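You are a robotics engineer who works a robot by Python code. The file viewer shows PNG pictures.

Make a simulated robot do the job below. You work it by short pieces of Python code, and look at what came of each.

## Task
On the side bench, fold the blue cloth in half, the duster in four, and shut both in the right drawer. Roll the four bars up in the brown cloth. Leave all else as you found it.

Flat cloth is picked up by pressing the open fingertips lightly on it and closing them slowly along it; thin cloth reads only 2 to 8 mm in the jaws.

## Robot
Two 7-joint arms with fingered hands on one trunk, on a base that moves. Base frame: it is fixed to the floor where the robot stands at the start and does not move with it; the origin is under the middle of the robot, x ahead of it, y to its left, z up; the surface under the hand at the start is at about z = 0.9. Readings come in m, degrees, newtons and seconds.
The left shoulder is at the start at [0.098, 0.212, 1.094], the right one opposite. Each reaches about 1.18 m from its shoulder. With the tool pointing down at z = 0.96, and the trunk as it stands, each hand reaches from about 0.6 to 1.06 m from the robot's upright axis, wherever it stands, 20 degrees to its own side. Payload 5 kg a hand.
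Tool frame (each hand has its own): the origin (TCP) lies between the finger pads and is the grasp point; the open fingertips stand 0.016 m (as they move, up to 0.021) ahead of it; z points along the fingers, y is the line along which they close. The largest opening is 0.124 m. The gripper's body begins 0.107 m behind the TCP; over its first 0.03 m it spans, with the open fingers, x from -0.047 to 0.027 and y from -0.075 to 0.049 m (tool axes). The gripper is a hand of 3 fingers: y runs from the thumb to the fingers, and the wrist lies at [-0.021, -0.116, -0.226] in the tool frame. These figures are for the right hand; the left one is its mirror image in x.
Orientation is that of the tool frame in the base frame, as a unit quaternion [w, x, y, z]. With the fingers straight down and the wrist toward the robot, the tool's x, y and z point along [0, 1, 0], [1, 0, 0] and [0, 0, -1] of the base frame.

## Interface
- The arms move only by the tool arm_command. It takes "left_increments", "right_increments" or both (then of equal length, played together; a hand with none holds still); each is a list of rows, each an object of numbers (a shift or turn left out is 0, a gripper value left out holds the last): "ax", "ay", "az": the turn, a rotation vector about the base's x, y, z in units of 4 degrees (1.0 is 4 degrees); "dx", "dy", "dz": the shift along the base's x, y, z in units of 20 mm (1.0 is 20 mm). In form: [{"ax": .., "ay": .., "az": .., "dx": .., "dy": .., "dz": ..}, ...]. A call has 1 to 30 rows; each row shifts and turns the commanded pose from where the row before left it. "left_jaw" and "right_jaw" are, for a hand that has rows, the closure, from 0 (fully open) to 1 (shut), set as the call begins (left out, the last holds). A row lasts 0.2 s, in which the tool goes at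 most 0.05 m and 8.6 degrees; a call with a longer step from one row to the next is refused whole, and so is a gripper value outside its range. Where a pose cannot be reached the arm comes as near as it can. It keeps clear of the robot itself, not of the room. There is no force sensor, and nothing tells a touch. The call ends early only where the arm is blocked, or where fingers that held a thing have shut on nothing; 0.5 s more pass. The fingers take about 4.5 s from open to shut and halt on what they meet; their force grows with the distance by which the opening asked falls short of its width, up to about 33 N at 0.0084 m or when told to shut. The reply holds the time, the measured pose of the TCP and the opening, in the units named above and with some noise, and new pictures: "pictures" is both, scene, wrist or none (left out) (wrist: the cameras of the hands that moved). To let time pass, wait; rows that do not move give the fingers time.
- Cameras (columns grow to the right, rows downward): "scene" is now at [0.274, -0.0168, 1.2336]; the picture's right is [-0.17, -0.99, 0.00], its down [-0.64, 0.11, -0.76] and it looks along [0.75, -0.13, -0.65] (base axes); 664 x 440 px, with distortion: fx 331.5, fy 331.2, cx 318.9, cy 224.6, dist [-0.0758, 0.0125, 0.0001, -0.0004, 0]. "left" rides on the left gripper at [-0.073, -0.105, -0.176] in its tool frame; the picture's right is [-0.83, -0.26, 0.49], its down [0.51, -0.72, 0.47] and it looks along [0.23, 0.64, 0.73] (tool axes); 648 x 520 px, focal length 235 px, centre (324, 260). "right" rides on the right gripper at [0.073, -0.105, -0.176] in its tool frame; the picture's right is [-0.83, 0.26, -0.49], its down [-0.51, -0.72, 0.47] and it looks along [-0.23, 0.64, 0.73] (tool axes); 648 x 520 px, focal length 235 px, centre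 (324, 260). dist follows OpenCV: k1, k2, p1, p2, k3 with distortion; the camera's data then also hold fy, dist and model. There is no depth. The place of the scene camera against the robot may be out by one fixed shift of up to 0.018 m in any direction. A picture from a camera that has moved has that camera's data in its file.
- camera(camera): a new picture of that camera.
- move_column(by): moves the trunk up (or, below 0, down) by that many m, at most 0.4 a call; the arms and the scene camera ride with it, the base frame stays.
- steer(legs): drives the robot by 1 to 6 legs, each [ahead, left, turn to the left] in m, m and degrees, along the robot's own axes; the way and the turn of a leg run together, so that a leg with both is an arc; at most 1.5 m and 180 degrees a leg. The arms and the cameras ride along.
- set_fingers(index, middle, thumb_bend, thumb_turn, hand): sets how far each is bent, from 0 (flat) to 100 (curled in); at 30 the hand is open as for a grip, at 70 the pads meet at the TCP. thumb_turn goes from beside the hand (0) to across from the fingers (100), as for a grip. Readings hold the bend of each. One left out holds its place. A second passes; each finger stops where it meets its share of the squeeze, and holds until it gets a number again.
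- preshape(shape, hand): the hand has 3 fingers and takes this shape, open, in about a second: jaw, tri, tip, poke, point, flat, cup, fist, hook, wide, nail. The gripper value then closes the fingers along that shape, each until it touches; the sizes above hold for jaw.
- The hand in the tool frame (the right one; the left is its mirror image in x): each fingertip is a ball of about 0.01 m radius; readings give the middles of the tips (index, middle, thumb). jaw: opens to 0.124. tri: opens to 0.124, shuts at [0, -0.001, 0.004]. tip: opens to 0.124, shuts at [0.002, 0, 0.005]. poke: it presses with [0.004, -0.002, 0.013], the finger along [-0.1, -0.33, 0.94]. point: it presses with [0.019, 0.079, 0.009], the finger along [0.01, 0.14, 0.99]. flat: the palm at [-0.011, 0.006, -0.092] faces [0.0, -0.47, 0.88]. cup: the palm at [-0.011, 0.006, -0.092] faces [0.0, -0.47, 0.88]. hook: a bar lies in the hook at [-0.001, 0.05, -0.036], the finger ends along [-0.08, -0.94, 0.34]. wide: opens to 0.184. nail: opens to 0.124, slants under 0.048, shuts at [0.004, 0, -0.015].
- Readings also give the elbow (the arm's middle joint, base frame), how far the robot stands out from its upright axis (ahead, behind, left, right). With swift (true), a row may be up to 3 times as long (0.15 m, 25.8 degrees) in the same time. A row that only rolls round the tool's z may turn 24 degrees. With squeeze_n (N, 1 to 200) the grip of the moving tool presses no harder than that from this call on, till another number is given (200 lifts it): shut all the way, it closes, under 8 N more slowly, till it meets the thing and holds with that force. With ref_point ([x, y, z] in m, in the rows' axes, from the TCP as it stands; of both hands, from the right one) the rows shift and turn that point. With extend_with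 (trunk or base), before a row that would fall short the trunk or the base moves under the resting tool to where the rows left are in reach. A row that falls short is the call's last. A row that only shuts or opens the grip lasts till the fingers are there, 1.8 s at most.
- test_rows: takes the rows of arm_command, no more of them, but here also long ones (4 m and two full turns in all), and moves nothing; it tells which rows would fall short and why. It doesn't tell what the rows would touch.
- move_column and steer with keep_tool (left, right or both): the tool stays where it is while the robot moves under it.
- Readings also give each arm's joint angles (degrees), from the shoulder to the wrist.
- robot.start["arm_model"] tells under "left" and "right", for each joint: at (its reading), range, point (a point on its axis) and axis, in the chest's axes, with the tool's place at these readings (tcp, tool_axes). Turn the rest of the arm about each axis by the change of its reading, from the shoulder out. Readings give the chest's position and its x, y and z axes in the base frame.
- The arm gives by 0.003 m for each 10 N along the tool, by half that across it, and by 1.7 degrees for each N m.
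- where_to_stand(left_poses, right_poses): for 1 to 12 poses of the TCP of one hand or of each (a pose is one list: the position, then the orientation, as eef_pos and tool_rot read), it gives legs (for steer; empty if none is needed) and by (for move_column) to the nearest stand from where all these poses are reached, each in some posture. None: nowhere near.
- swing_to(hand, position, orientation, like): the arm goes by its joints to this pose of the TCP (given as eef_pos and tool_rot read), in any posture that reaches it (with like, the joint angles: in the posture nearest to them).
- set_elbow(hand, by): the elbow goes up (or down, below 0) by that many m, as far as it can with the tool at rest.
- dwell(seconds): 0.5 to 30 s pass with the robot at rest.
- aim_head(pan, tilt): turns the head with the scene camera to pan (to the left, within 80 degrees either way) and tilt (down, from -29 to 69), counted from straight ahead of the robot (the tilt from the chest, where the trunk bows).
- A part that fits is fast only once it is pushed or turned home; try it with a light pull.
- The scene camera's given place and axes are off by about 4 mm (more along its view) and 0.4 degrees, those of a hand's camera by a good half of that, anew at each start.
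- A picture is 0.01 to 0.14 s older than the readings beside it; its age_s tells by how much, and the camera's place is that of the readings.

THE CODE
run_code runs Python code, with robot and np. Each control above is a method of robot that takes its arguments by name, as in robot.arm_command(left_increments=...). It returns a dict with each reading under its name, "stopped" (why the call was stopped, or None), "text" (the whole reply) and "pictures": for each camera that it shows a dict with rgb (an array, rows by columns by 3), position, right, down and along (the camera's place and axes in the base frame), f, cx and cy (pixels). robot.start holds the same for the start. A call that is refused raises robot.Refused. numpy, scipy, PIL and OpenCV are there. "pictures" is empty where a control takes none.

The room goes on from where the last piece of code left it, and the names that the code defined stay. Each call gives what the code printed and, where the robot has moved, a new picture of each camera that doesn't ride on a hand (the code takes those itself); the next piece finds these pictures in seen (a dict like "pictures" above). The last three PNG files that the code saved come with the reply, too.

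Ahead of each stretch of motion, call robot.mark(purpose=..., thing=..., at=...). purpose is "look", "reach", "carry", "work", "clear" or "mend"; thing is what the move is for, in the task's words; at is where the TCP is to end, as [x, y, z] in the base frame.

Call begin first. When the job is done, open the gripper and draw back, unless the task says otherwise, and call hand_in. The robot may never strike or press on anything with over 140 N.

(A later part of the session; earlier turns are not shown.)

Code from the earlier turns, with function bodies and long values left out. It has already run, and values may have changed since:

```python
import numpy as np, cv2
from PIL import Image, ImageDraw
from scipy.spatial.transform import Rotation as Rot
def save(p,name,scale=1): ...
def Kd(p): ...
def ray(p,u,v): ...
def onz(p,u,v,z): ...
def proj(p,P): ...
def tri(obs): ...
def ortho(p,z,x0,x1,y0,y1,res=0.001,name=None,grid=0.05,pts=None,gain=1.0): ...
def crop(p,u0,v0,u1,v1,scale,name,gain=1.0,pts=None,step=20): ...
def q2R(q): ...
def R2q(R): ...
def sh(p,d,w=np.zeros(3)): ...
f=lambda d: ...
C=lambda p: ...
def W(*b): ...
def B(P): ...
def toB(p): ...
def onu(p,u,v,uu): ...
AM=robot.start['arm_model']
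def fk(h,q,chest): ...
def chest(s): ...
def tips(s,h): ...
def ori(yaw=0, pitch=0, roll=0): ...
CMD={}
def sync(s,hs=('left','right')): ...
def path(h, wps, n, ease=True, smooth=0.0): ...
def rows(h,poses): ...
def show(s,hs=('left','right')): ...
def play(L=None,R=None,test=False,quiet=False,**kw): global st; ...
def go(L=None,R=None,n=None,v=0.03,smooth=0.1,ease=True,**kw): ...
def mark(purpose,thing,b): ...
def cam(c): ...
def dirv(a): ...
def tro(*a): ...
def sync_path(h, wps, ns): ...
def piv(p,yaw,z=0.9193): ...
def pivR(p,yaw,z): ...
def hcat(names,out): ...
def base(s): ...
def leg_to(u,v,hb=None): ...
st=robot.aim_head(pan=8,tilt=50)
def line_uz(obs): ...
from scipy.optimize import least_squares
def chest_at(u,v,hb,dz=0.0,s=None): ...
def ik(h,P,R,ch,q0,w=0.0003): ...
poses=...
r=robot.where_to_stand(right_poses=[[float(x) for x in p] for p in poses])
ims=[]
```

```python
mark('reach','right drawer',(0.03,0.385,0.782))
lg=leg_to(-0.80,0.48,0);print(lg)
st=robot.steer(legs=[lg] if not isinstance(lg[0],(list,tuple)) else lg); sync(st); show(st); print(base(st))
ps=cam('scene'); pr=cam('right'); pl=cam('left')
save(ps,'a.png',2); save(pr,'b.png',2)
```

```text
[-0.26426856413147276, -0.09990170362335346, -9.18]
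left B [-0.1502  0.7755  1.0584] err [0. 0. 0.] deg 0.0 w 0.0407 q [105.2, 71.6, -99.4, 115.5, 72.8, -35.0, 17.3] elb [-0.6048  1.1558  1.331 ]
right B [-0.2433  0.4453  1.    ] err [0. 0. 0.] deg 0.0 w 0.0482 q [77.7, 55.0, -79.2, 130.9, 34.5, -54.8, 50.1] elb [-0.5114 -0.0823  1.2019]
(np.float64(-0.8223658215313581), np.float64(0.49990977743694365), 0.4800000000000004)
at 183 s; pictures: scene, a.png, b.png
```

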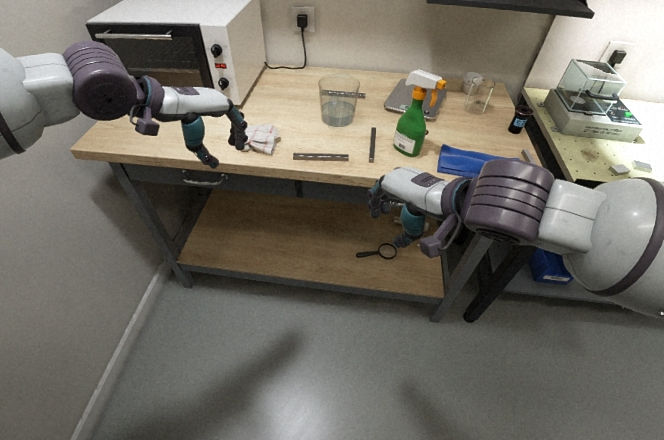

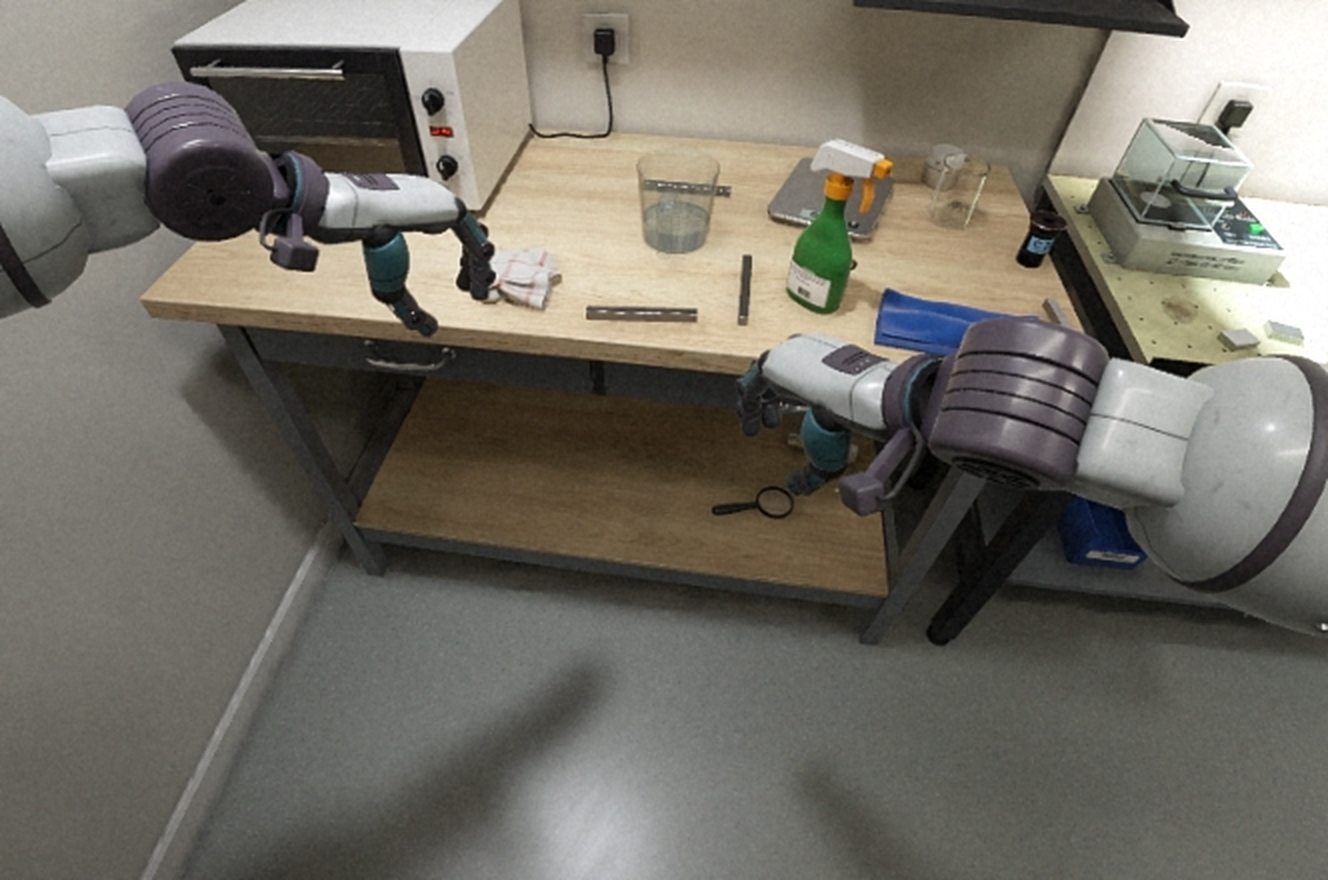

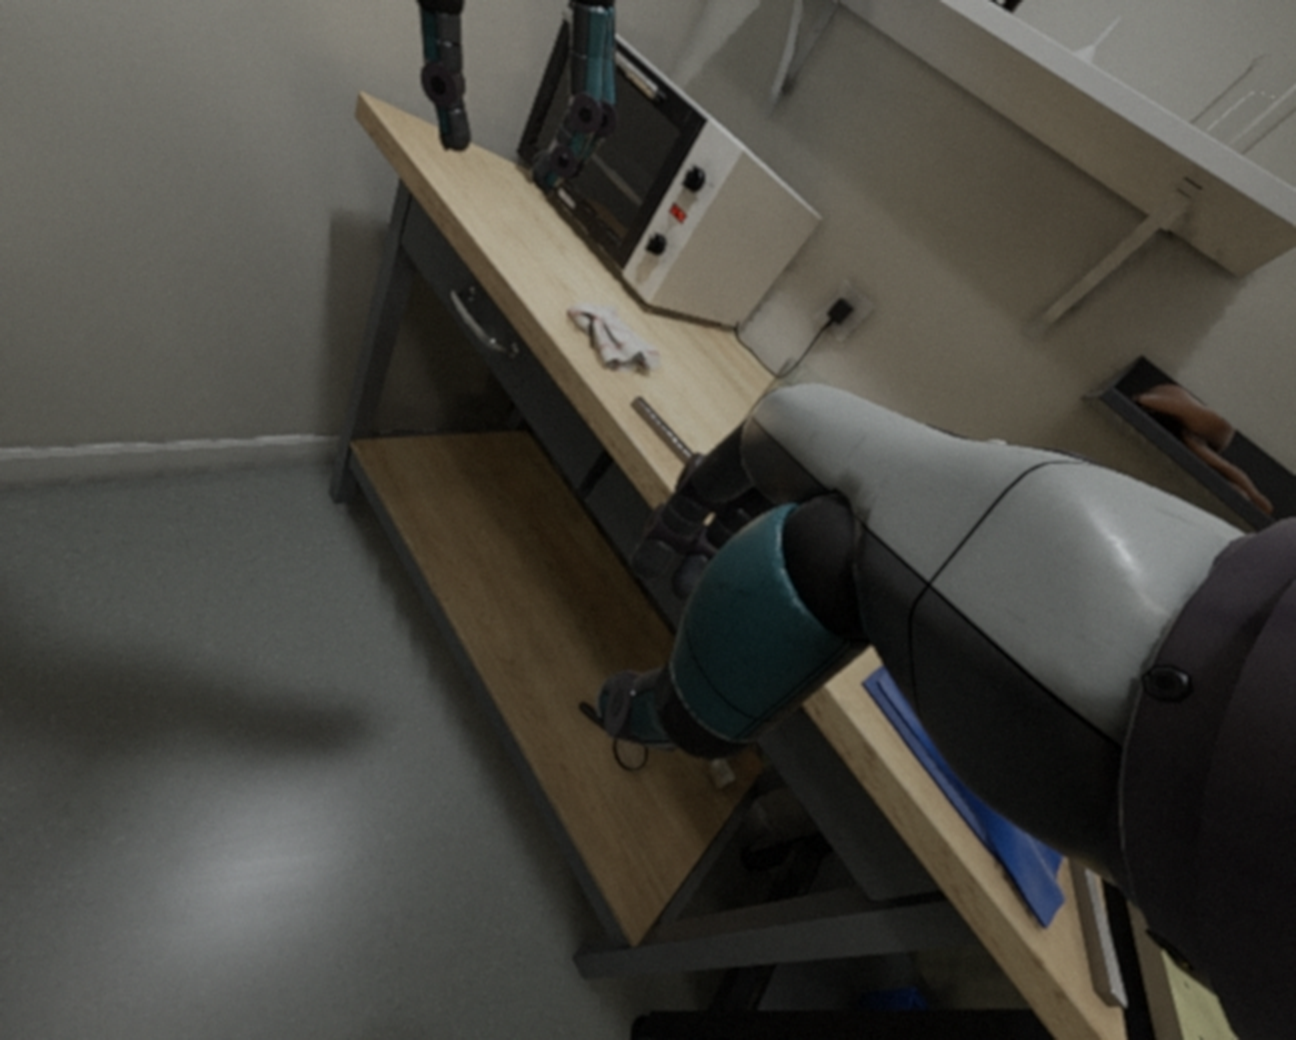

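```python
wp=[((-0.19,0.41,0.86),ori(15,52)),((-0.075,0.388,0.795),ori(0,78))]
go(R=wp,n=16,smooth=0.25,test=True)
mark('reach','right drawer',(-0.075,0.388,0.795))
go(R=wp,n=16,smooth=0.25,right_jaw=0.62)
ps=cam('scene'); pr=cam('right'); pl=cam('left')
crop(ps,330,150,500,270,6,'a.png',1.5,pts=[(0.022,0.385,0.782),(0.022,0.324,0.782),(0.022,0.446,0.782)],step=10)
crop(pr,200,180,480,440,4,'b.png',2.0,pts=[(0.022,0.385,0.782),(0.022,0.324,0.782),(0.022,0.446,0.782)])
save(pl,'c.png',2)
```

```text
every row is in reach
right fingertips at the last pose, as now bent (base frame): [[0.447, -0.037, 0.827], [0.444, -0.06, 0.827], [0.431, -0.043, 0.76]]
right B [-0.0748  0.388   0.7957] err [ 0.1906 -0.0397  0.7   ] deg 0.3 w 0.0482 q [37.4, 27.2, -63.0, 75.6, -99.8, -66.5, 134.1] elb [-0.605   0.0987  0.937 ]
at 187 s; pictures: scene, a.png, b.png, c.png
```

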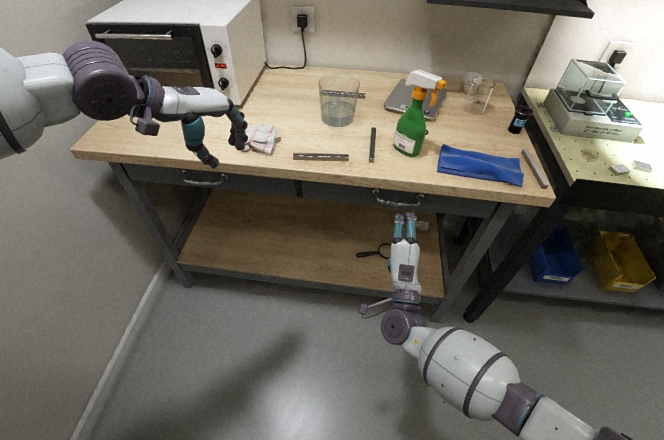

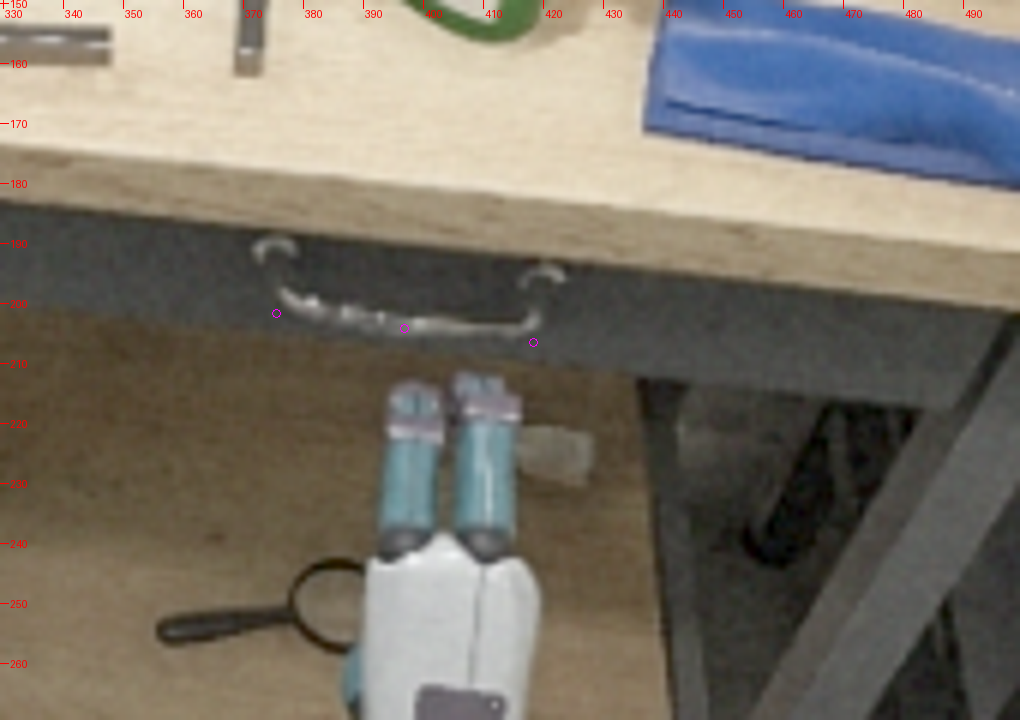

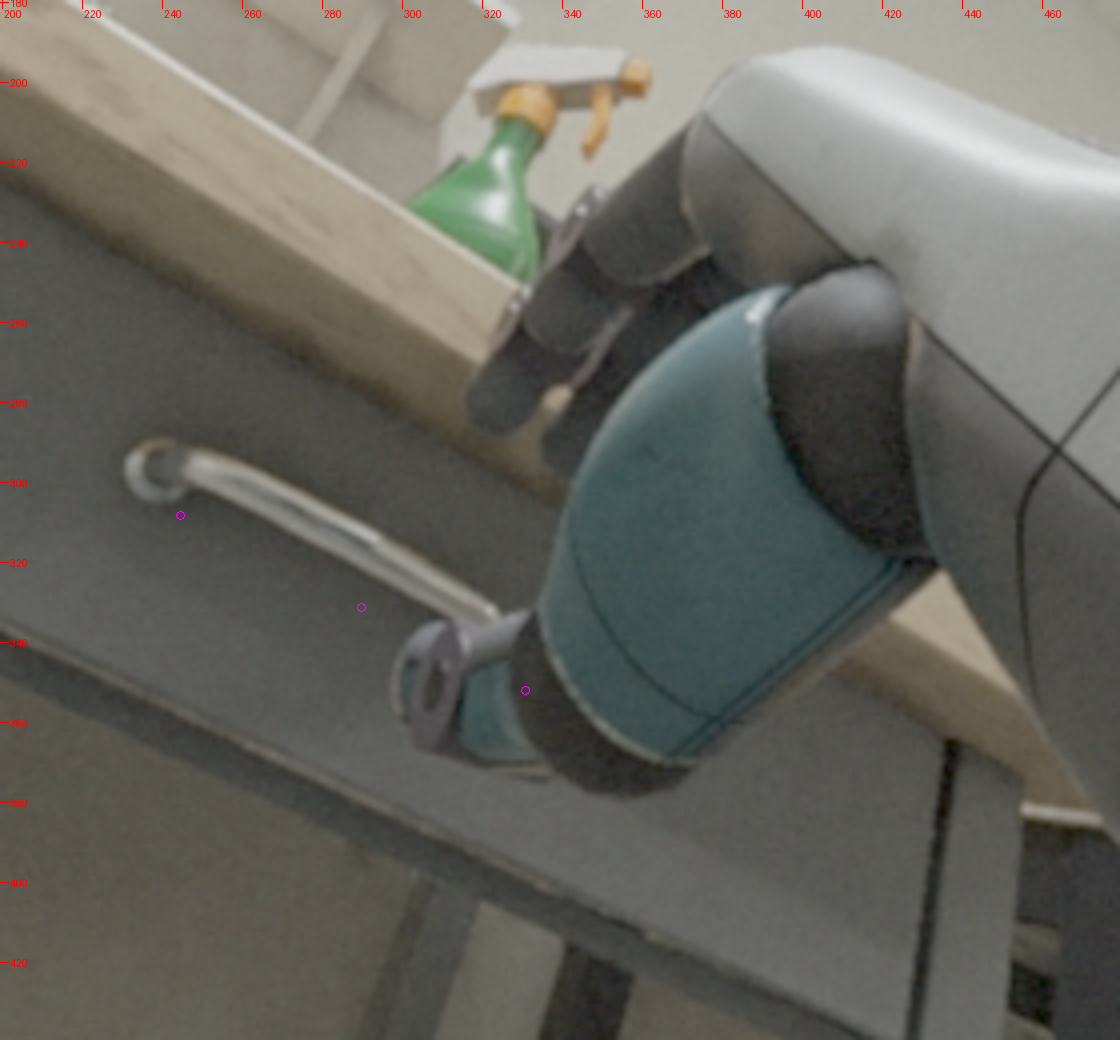

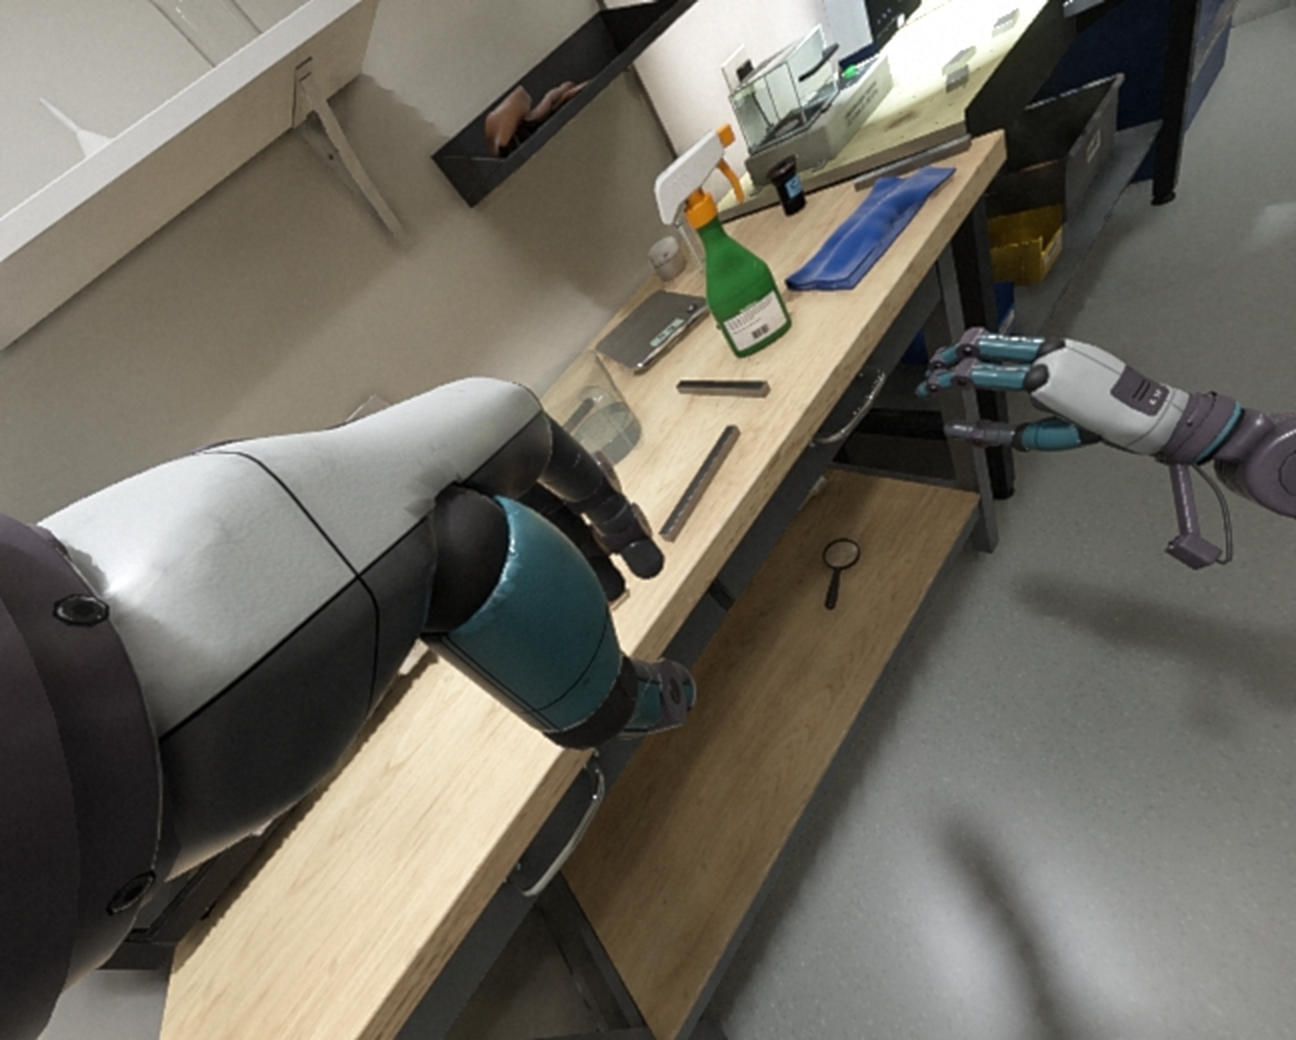

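```python
print('rosette',tri([(pr,239,296.5),(ps,375.2,191.7)]))
def lineuz(obs):
    A=[];b=[]
    for p,x,y in obs:
        o,w=ray(p,x,y); n=np.array([w[2],-w[0]]);n/=np.linalg.norm(n);A.append(n);b.append(n@o[[0,2]])
    s=np.linalg.lstsq(np.array(A),np.array(b),rcond=None)[0];return s,np.array(A)@s-b
print('bar',lineuz([(pr,290,316),(ps,397,203.6)]))
print('edge low',lineuz([(pr,260,259.5),(ps,360,187.7)]))
print('edge top',lineuz([(pr,260,205.5),(ps,360,177)]))
print('drawer bottom',lineuz([(pr,260,367),(ps,360,204)]))
crop(pl,390,150,500,240,9,'a.png',1.6,step=10,pts=[B(x) for x in tips(st,'right')])
print(B(tips(st,'right')))
```

```text
rosette (array([0.0477, 0.4541, 0.7967]), [0.0043, 0.0043])
bar (array([0.0106, 0.7959]), array([-0., -0.]))
edge low (array([0.0119, 0.8402]), array([0., 0.]))
edge top (array([-0.0067,  0.8951]), array([0., 0.]))
drawer bottom (array([0.0529, 0.7338]), array([-0., -0.]))
[[-0.063   0.3958  0.8264]
 [-0.0632  0.3731  0.827 ]
 [-0.0772  0.3875  0.7598]]
at 187 s; pictures: a.png
```

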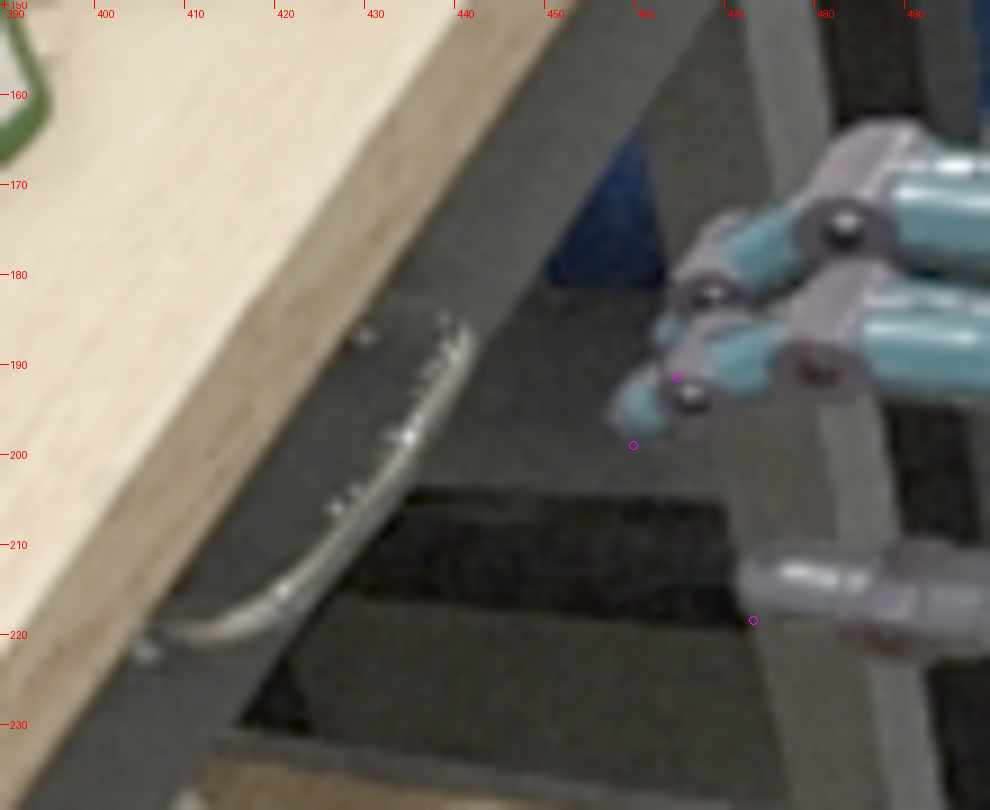

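```python
def onv(p,x,y,v):
    o,w=ray(p,x,y);return o+w*(v-o[1])/w[1]
t=onv(pl,460.5,195,0.396)
for nm,x,y,v in (('DIP',466.5,193.5,0.406),('PIP',480.5,190.5,0.406),('PIPtop',486,178.5,0.39),('DIPtop',470,184,0.39)):
    print(nm,onv(pl,x,y,v)-t)
print('bar from left cam',lineuz([(pr,290,316),(pl,431,204.5)]), 'tip',t)
print('front low',lineuz([(pr,260,238),(ps,360,187.7)]))
p2=dict(pr)
for u in (0.0,0.01,0.02):
    o,w=ray(pr,290,316);print(o+w*(u-o[0])/w[0])
o,w=ray(pr,260,238);print(o+w*(0-o[0])/w[0]);o,w=ray(pr,260,205.5);print(o+w*(0-o[0])/w[0]); o,w=ray(pr,260,259.5);print(o+w*(0.864-o[2])/w[2])
o,w=ray(pr,239,296.5);print(o+w*(0.05-o[0])/w[0])
print(onz(ps,375.2,191.7,0.798),onz(ps,419.7,196,0.798),onz(ps,397,203.6,0.798))
```

```text
DIP [-0.0183  0.01    0.014 ]
PIP [-0.0447  0.01    0.0223]
PIPtop [-0.0493 -0.006   0.037 ]
DIPtop [-0.0196 -0.006   0.0242]
bar from left cam (array([0.0145, 0.7968]), array([-0., -0.])) tip [-0.0663  0.396   0.8382]
front low (array([-0.0058,  0.8569]), array([-0.,  0.]))
[0.     0.3982 0.7933]
[0.01   0.3958 0.7957]
[0.02   0.3935 0.7981]
[0.     0.4736 0.8597]
[0.     0.4954 0.8993]
[0.0722 0.4601 0.864 ]
[0.05   0.4584 0.7969]
[0.0466 0.4499 0.798 ] [0.0488 0.3228 0.798 ] [0.0085 0.3877 0.798 ]
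at 187 s; pictures: none, as the robot has not moved
```

```python
mark('reach','right drawer',(0.021,0.395,0.793))
go(R=[((-0.03,0.394,0.793),None),((0.021,0.395,0.793),None)],n=7,right_jaw=0.68)
st=play(R=[CMD['right']]*8,right_jaw=1.0)
print(st['right_fingertips'],st['right_bend'])
pr=cam('right');crop(pr,200,180,480,440,4,'b.png',2.0)
pl=cam('left');crop(pl,390,150,500,240,9,'a.png',1.6,step=10)
```

```text
right B [0.0162 0.3953 0.7912] err [-4.7637  0.3151 -1.8   ] deg 1.3 w 0.0384 q [45.6, 19.7, -63.6, 58.6, -101.9, -65.0, 142.7] elb [-0.5401  0.1584  0.9471]
right B [0.0243 0.3955 0.7912] err [ 3.3244  0.4632 -1.8   ] deg 0.4 w 0.0008 q [46.0, 19.9, -63.4, 58.9, -101.0, -63.1, 142.0] elb [-0.5376  0.1567  0.95  ]
[[0.005, 0.0091, 0.005], [-0.0158, 0.007, 0.0044], [-0.0009, -0.005, 0.0006]] [70.0, 71.0, 72.0, 100.0]
at 192 s; pictures: scene, b.png, a.png
```

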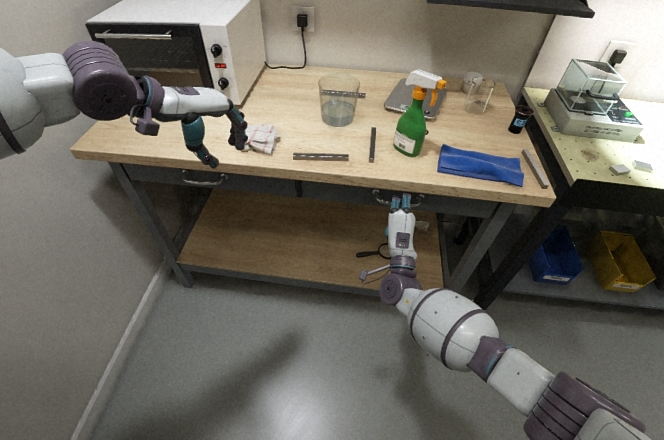

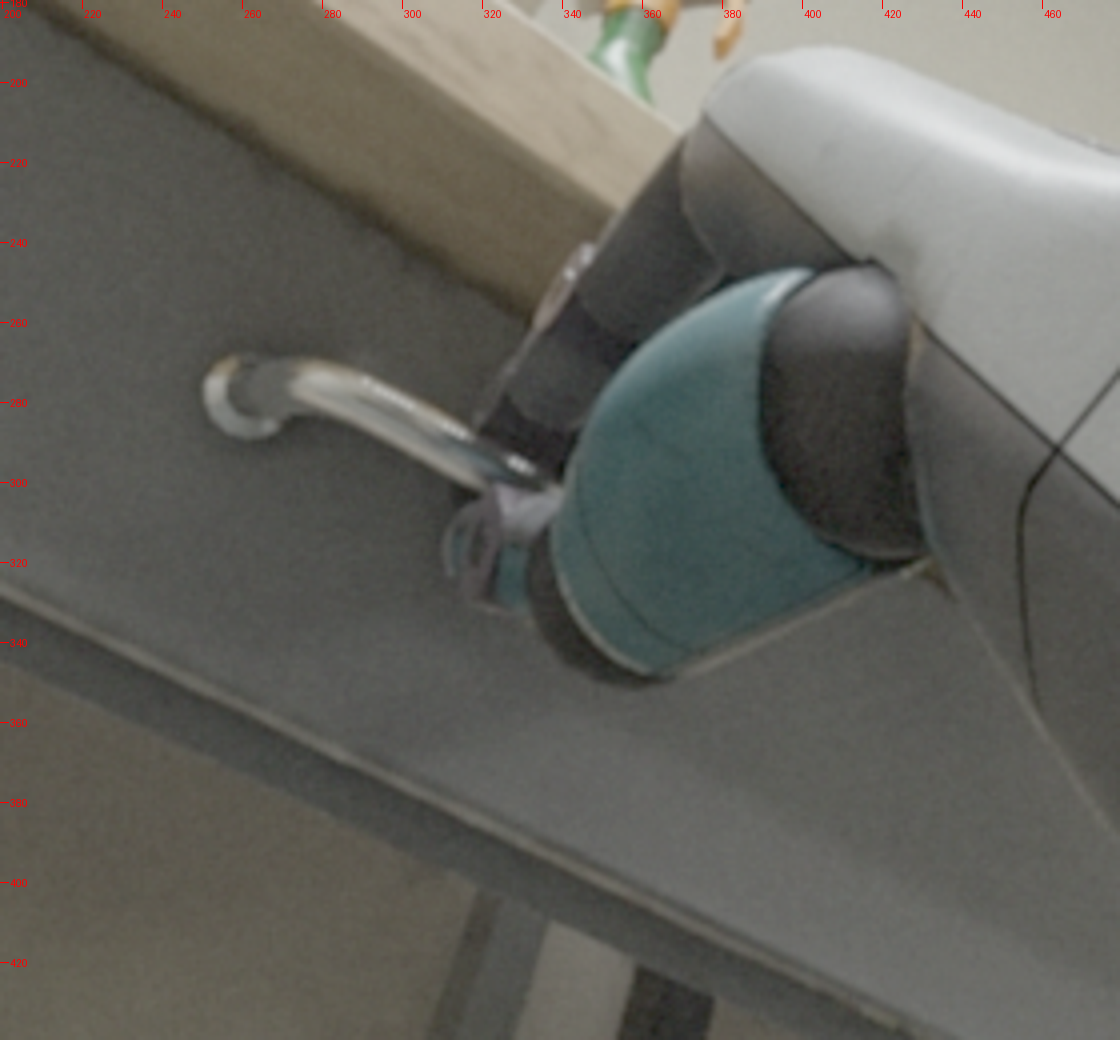

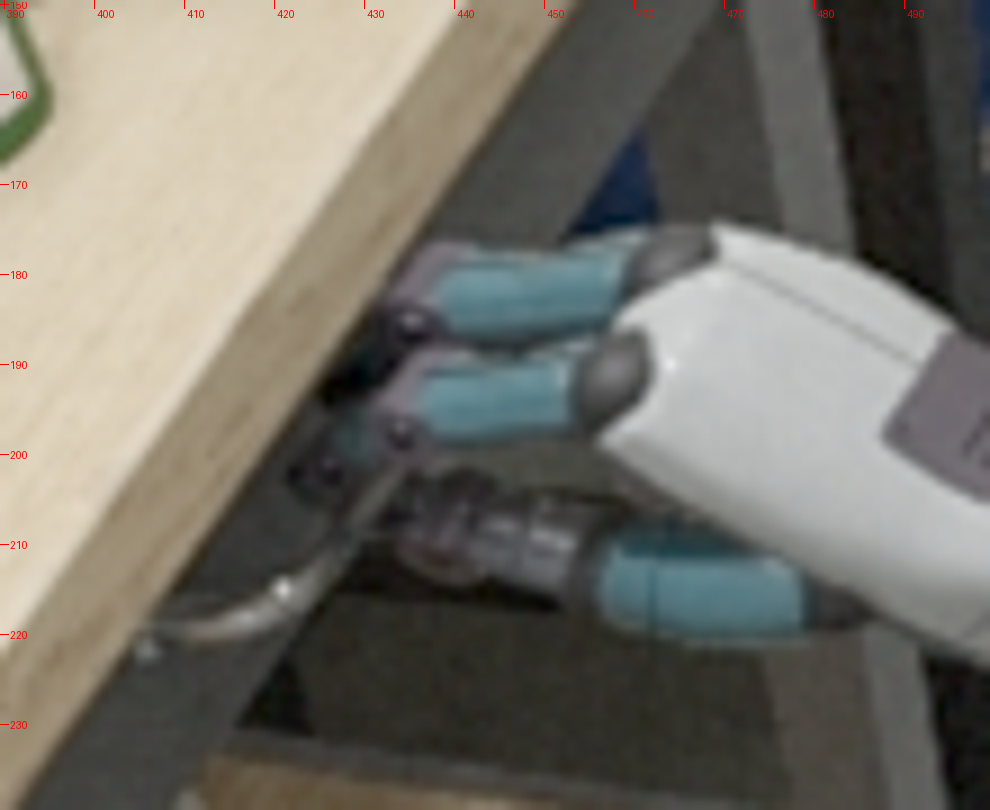

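```python
mark('work','right drawer',(-0.22,0.395,0.793))
go(R=[((-0.22,0.395,0.793),None)],n=16)
ps=cam('scene');crop(ps,270,140,560,330,4,'a.png',1.5)
pl=cam('left');save(pl,'b.png',2)
```

```text
right B [-0.2192  0.3947  0.7917] err [ 0.7519 -0.2836 -1.3   ] deg 0.2 w 0.0003 q [25.9, 33.2, -64.3, 91.0, -102.3, -72.9, 126.6] elb [-0.6935  0.0531  0.93  ]
at 195 s; pictures: scene, a.png, b.png
```

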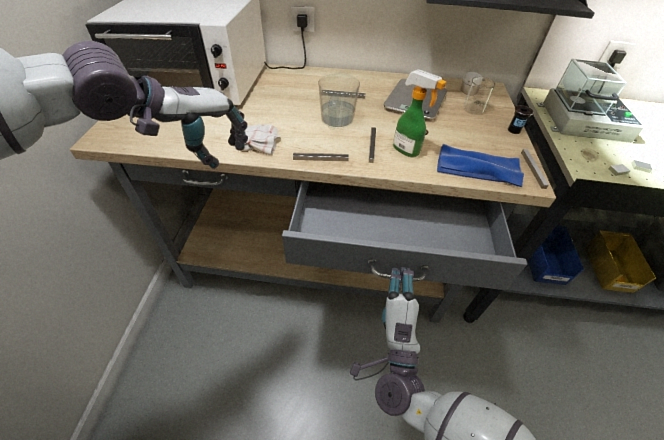

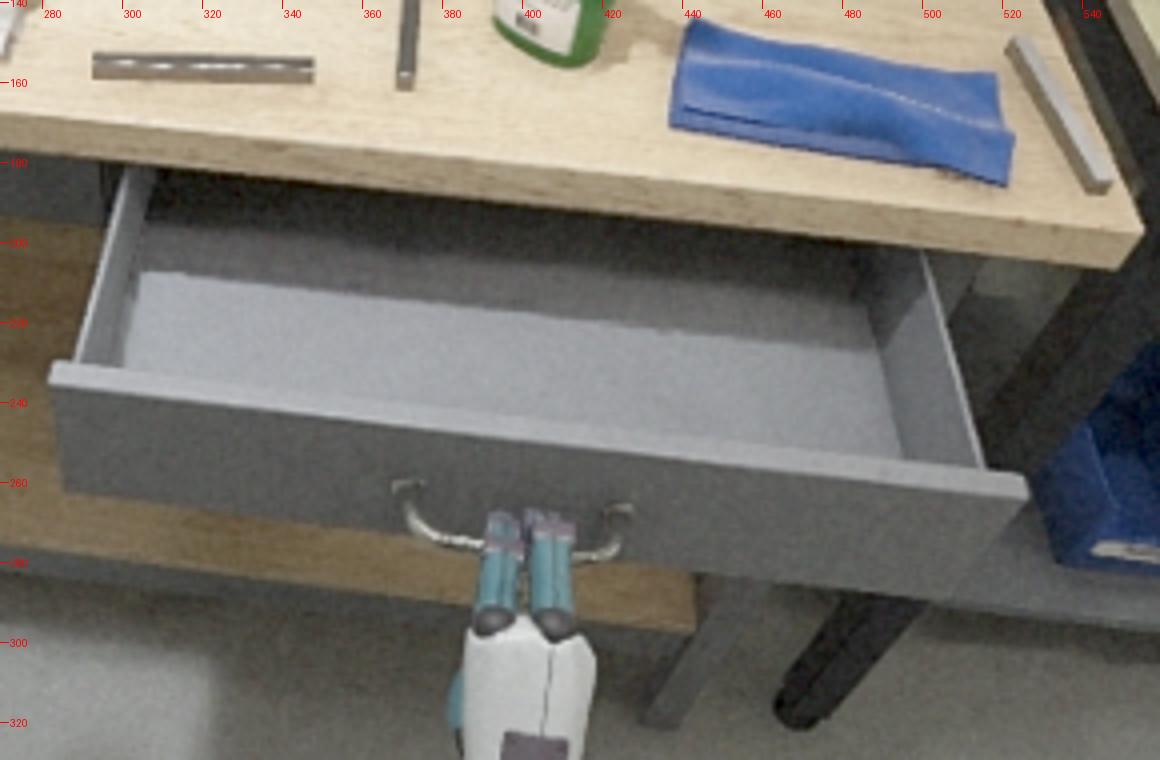

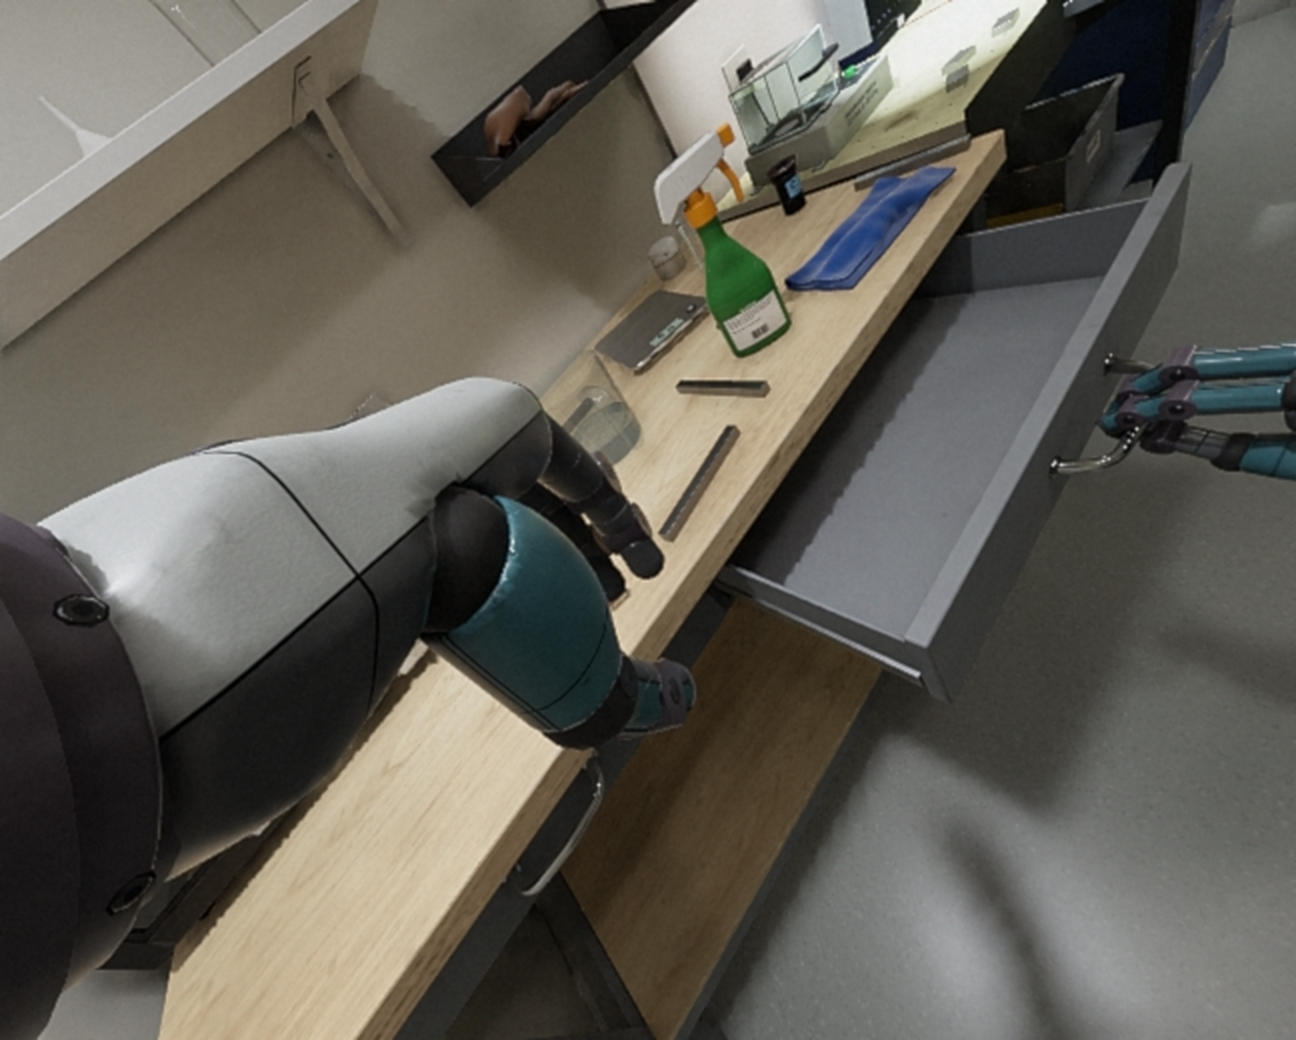

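```python
mark('work','right drawer',(-0.35,0.395,0.793))
for u in (-0.25,-0.275,-0.30,-0.325,-0.35):
    go(R=[((u,0.395,0.793),None)],n=3,ease=False)
    e=(B(st['right_eef_pos'])[0]-u)
    if e>0.003 or st.get('stopped') or st['right_gripper_width']>0.004: break
ps=cam('scene');crop(ps,250,140,580,400,3.5,'a.png',1.5)
pl=cam('left');save(pl,'b.png',2)
```

```text
right B [-0.2483  0.3944  0.7917] err [ 1.7032 -0.6228 -1.3   ] deg 0.2 w 0.0 q [24.2, 34.4, -65.7, 93.2, -102.9, -75.1, 125.5] elb [-0.7063  0.045   0.9333]
right B [-0.2734  0.3933  0.7916] err [ 1.6346 -1.71   -1.4   ] deg 0.2 w 0.0 q [22.2, 35.3, -66.1, 95.1, -103.8, -76.4, 124.8] elb [-0.7215  0.0385  0.9341]
right B [-0.298   0.3932  0.7918] err [ 2.0078 -1.8099 -1.2   ] deg 0.1 w 0.0 q [20.3, 36.1, -66.5, 96.9, -105.0, -77.8, 124.0] elb [-0.7347  0.0334  0.9359]
right B [-0.323   0.3931  0.792 ] err [ 1.9699 -1.8777 -1.    ] deg 0.1 w 0.0 q [18.4, 36.8, -67.0, 98.5, -106.1, -79.1, 123.3] elb [-0.7491  0.0276  0.9381]
right B [-0.3475  0.3928  0.7918] err [ 2.475  -2.1582 -1.2   ] deg 0.2 w 0.0 q [16.6, 37.5, -67.6, 99.8, -107.3, -80.4, 122.7] elb [-0.7625  0.0235  0.9398]
at 201 s; pictures: scene, a.png, b.png
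```

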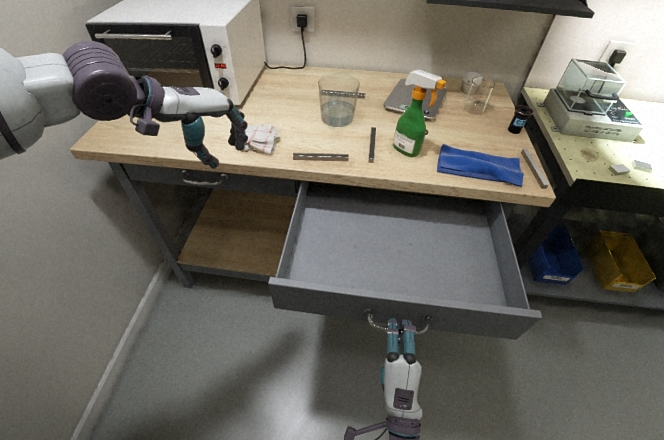

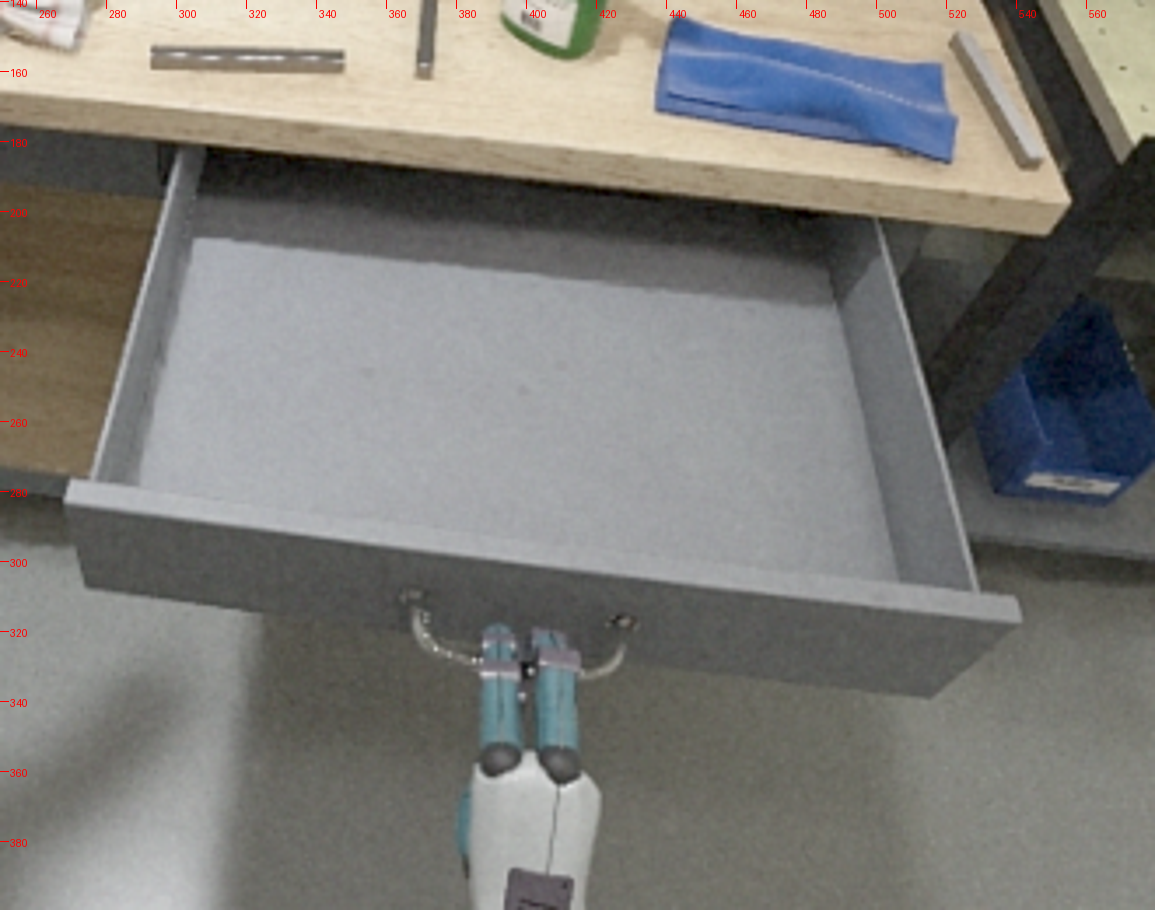

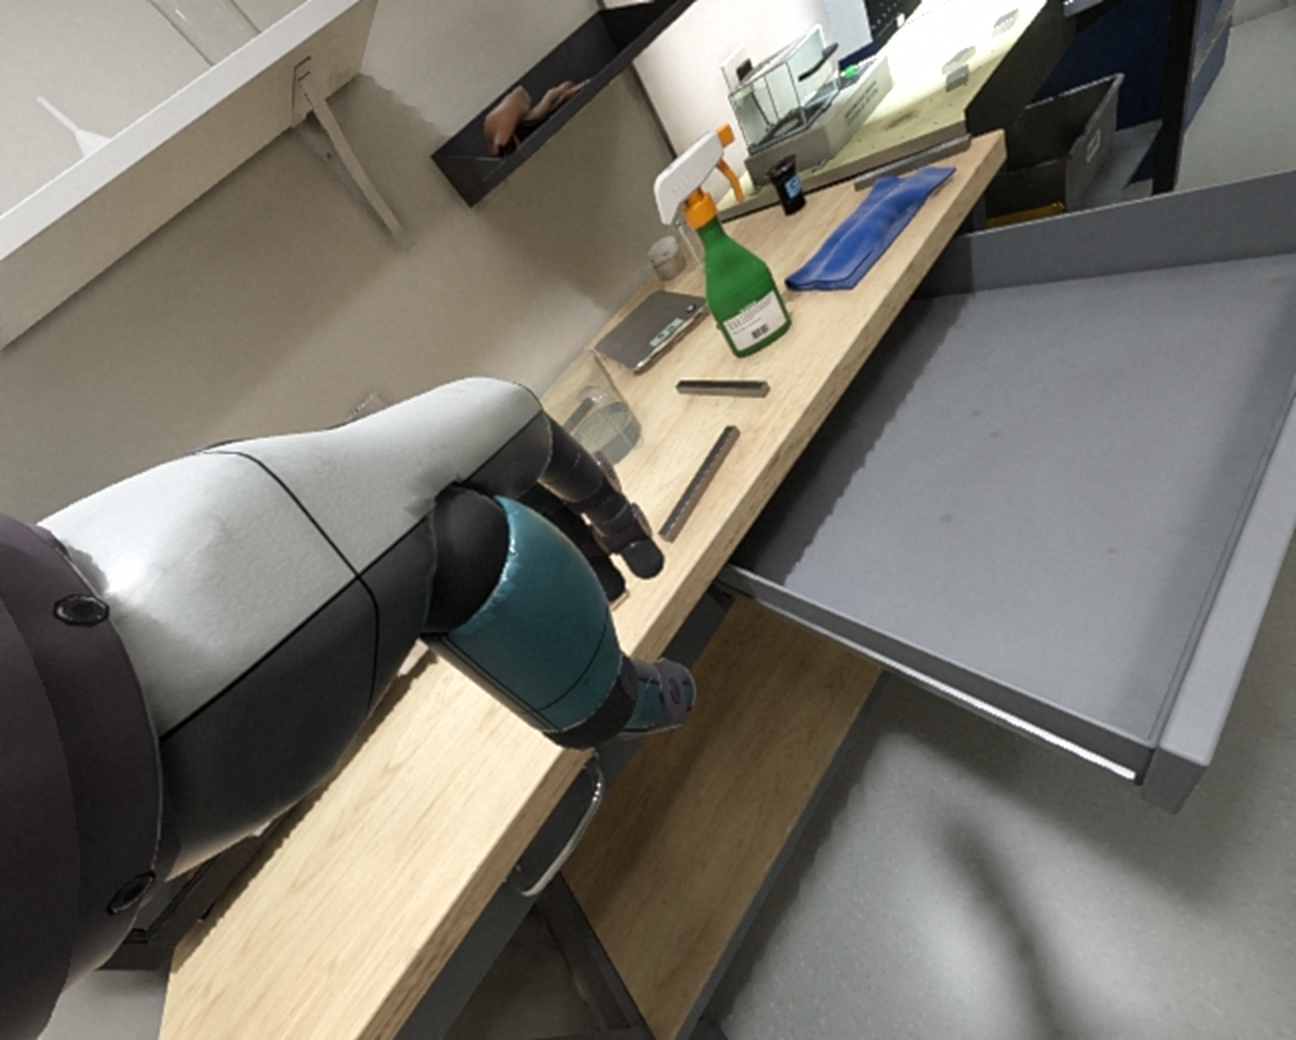

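```python
print('front top corners',tri([(ps,270,277.5),(pl,579,374)]),tri([(ps,268.5,283),(pl,600,383)]))
# floor: shadow edge meets right wall, and marks on the floor
print('floor pt',tri([(ps,488,226.5),(pl,474,147)]), tri([(ps,398.7,250.6),(pl,497,217)]), tri([(ps,354,245.3),(pl,473,259.3)]))
for z in (0.745,):
    print([onz(ps,x,y,z).round(3) for x,y in((303,208),(289,277),(488,226.5),(506,304))])
wp=[((-0.39,0.394,0.80),ori(0,75)),((-0.385,0.40,0.92),ori(5,45)),((-0.22,0.47,1.01),ori(10,8))]
go(R=wp,n=18,smooth=0.15,test=True)
```

```text
front top corners (array([-0.3055,  0.6663,  0.8536]), [0.0003, 0.0003]) (array([-0.3198,  0.6664,  0.8544]), [0.0007, 0.0007])
floor pt (array([0.0292, 0.1068, 0.742 ]), [0.0125, 0.0125]) (array([-0.1202,  0.375 ,  0.7562]), [0.0013, 0.0013]) (array([-0.1202,  0.4934,  0.7553]), [0.0007, 0.0007])
[array([0.001, 0.654, 0.745]), array([-0.236,  0.647,  0.745]), array([0.01 , 0.115, 0.745]), array([-0.236,  0.113,  0.745])]
every row is in reach
right fingertips at the last pose, as now bent (base frame): [[0.314, 0.073, 1.008], [0.31, 0.047, 1.009], [0.303, 0.063, 1.009]]
at 201 s; pictures: scene
```

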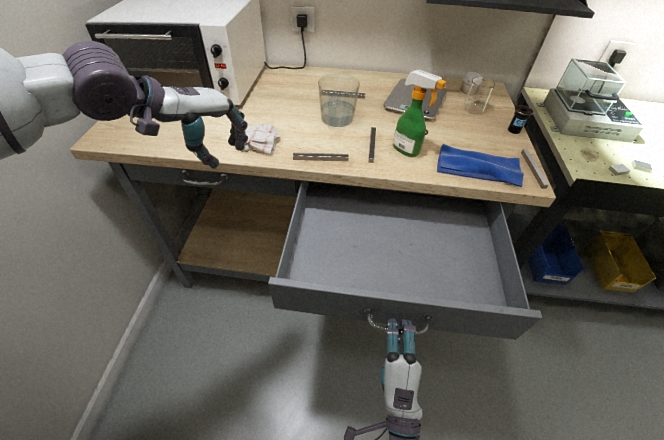

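```python
mark('clear','right drawer',(-0.22,0.47,1.01))
play(R=[CMD['right']]*4,right_jaw=0.68)
print(st['right_gripper_width'])
if st['right_gripper_width']>0.03:
    go(R=wp,n=18,smooth=0.15)
    mark('reach','duster',(0.17,0.80,0.97))
    lg=leg_to(-0.725,0.60,10);print(lg)
    st=robot.steer(legs=[lg]); sync(st); show(st); print(base(st),st['stopped'])
ps=cam('scene');save(ps,'a.png',2)
```

```text
right B [-0.3498  0.395   0.7934] err [ 0.1854 -0.0093  0.4   ] deg 0.2 w 0.0405 q [16.5, 37.4, -67.6, 100.0, -107.6, -80.5, 122.4] elb [-0.7638  0.0242  0.9391]
0.0405
right B [-0.2197  0.4706  1.011 ] err [0.3166 0.6022 1.    ] deg 0.3 w 0.0405 q [52.7, 32.1, -48.4, 129.2, 18.3, -93.1, 50.3] elb [-0.5107  0.0578  1.018 ]
[0.09810216749580081, 0.09925521396043524, 9.52]
left B [-0.1174  0.9892  1.0593] err [0. 0. 0.] deg 0.0 w 0.0407 q [105.2, 71.6, -99.4, 115.4, 72.9, -35.0, 17.3] elb [-0.6275  1.2905  1.331 ]
right B [-0.1366  0.677   1.0112] err [0. 0. 0.] deg 0.0 w 0.0405 q [52.6, 32.2, -48.3, 129.2, 18.4, -93.1, 50.4] elb [-0.357   0.2225  1.0179]
(np.float64(-0.7311713832210988), np.float64(0.6109351097772537), 9.78) None
at 209 s; pictures: scene, a.png
```

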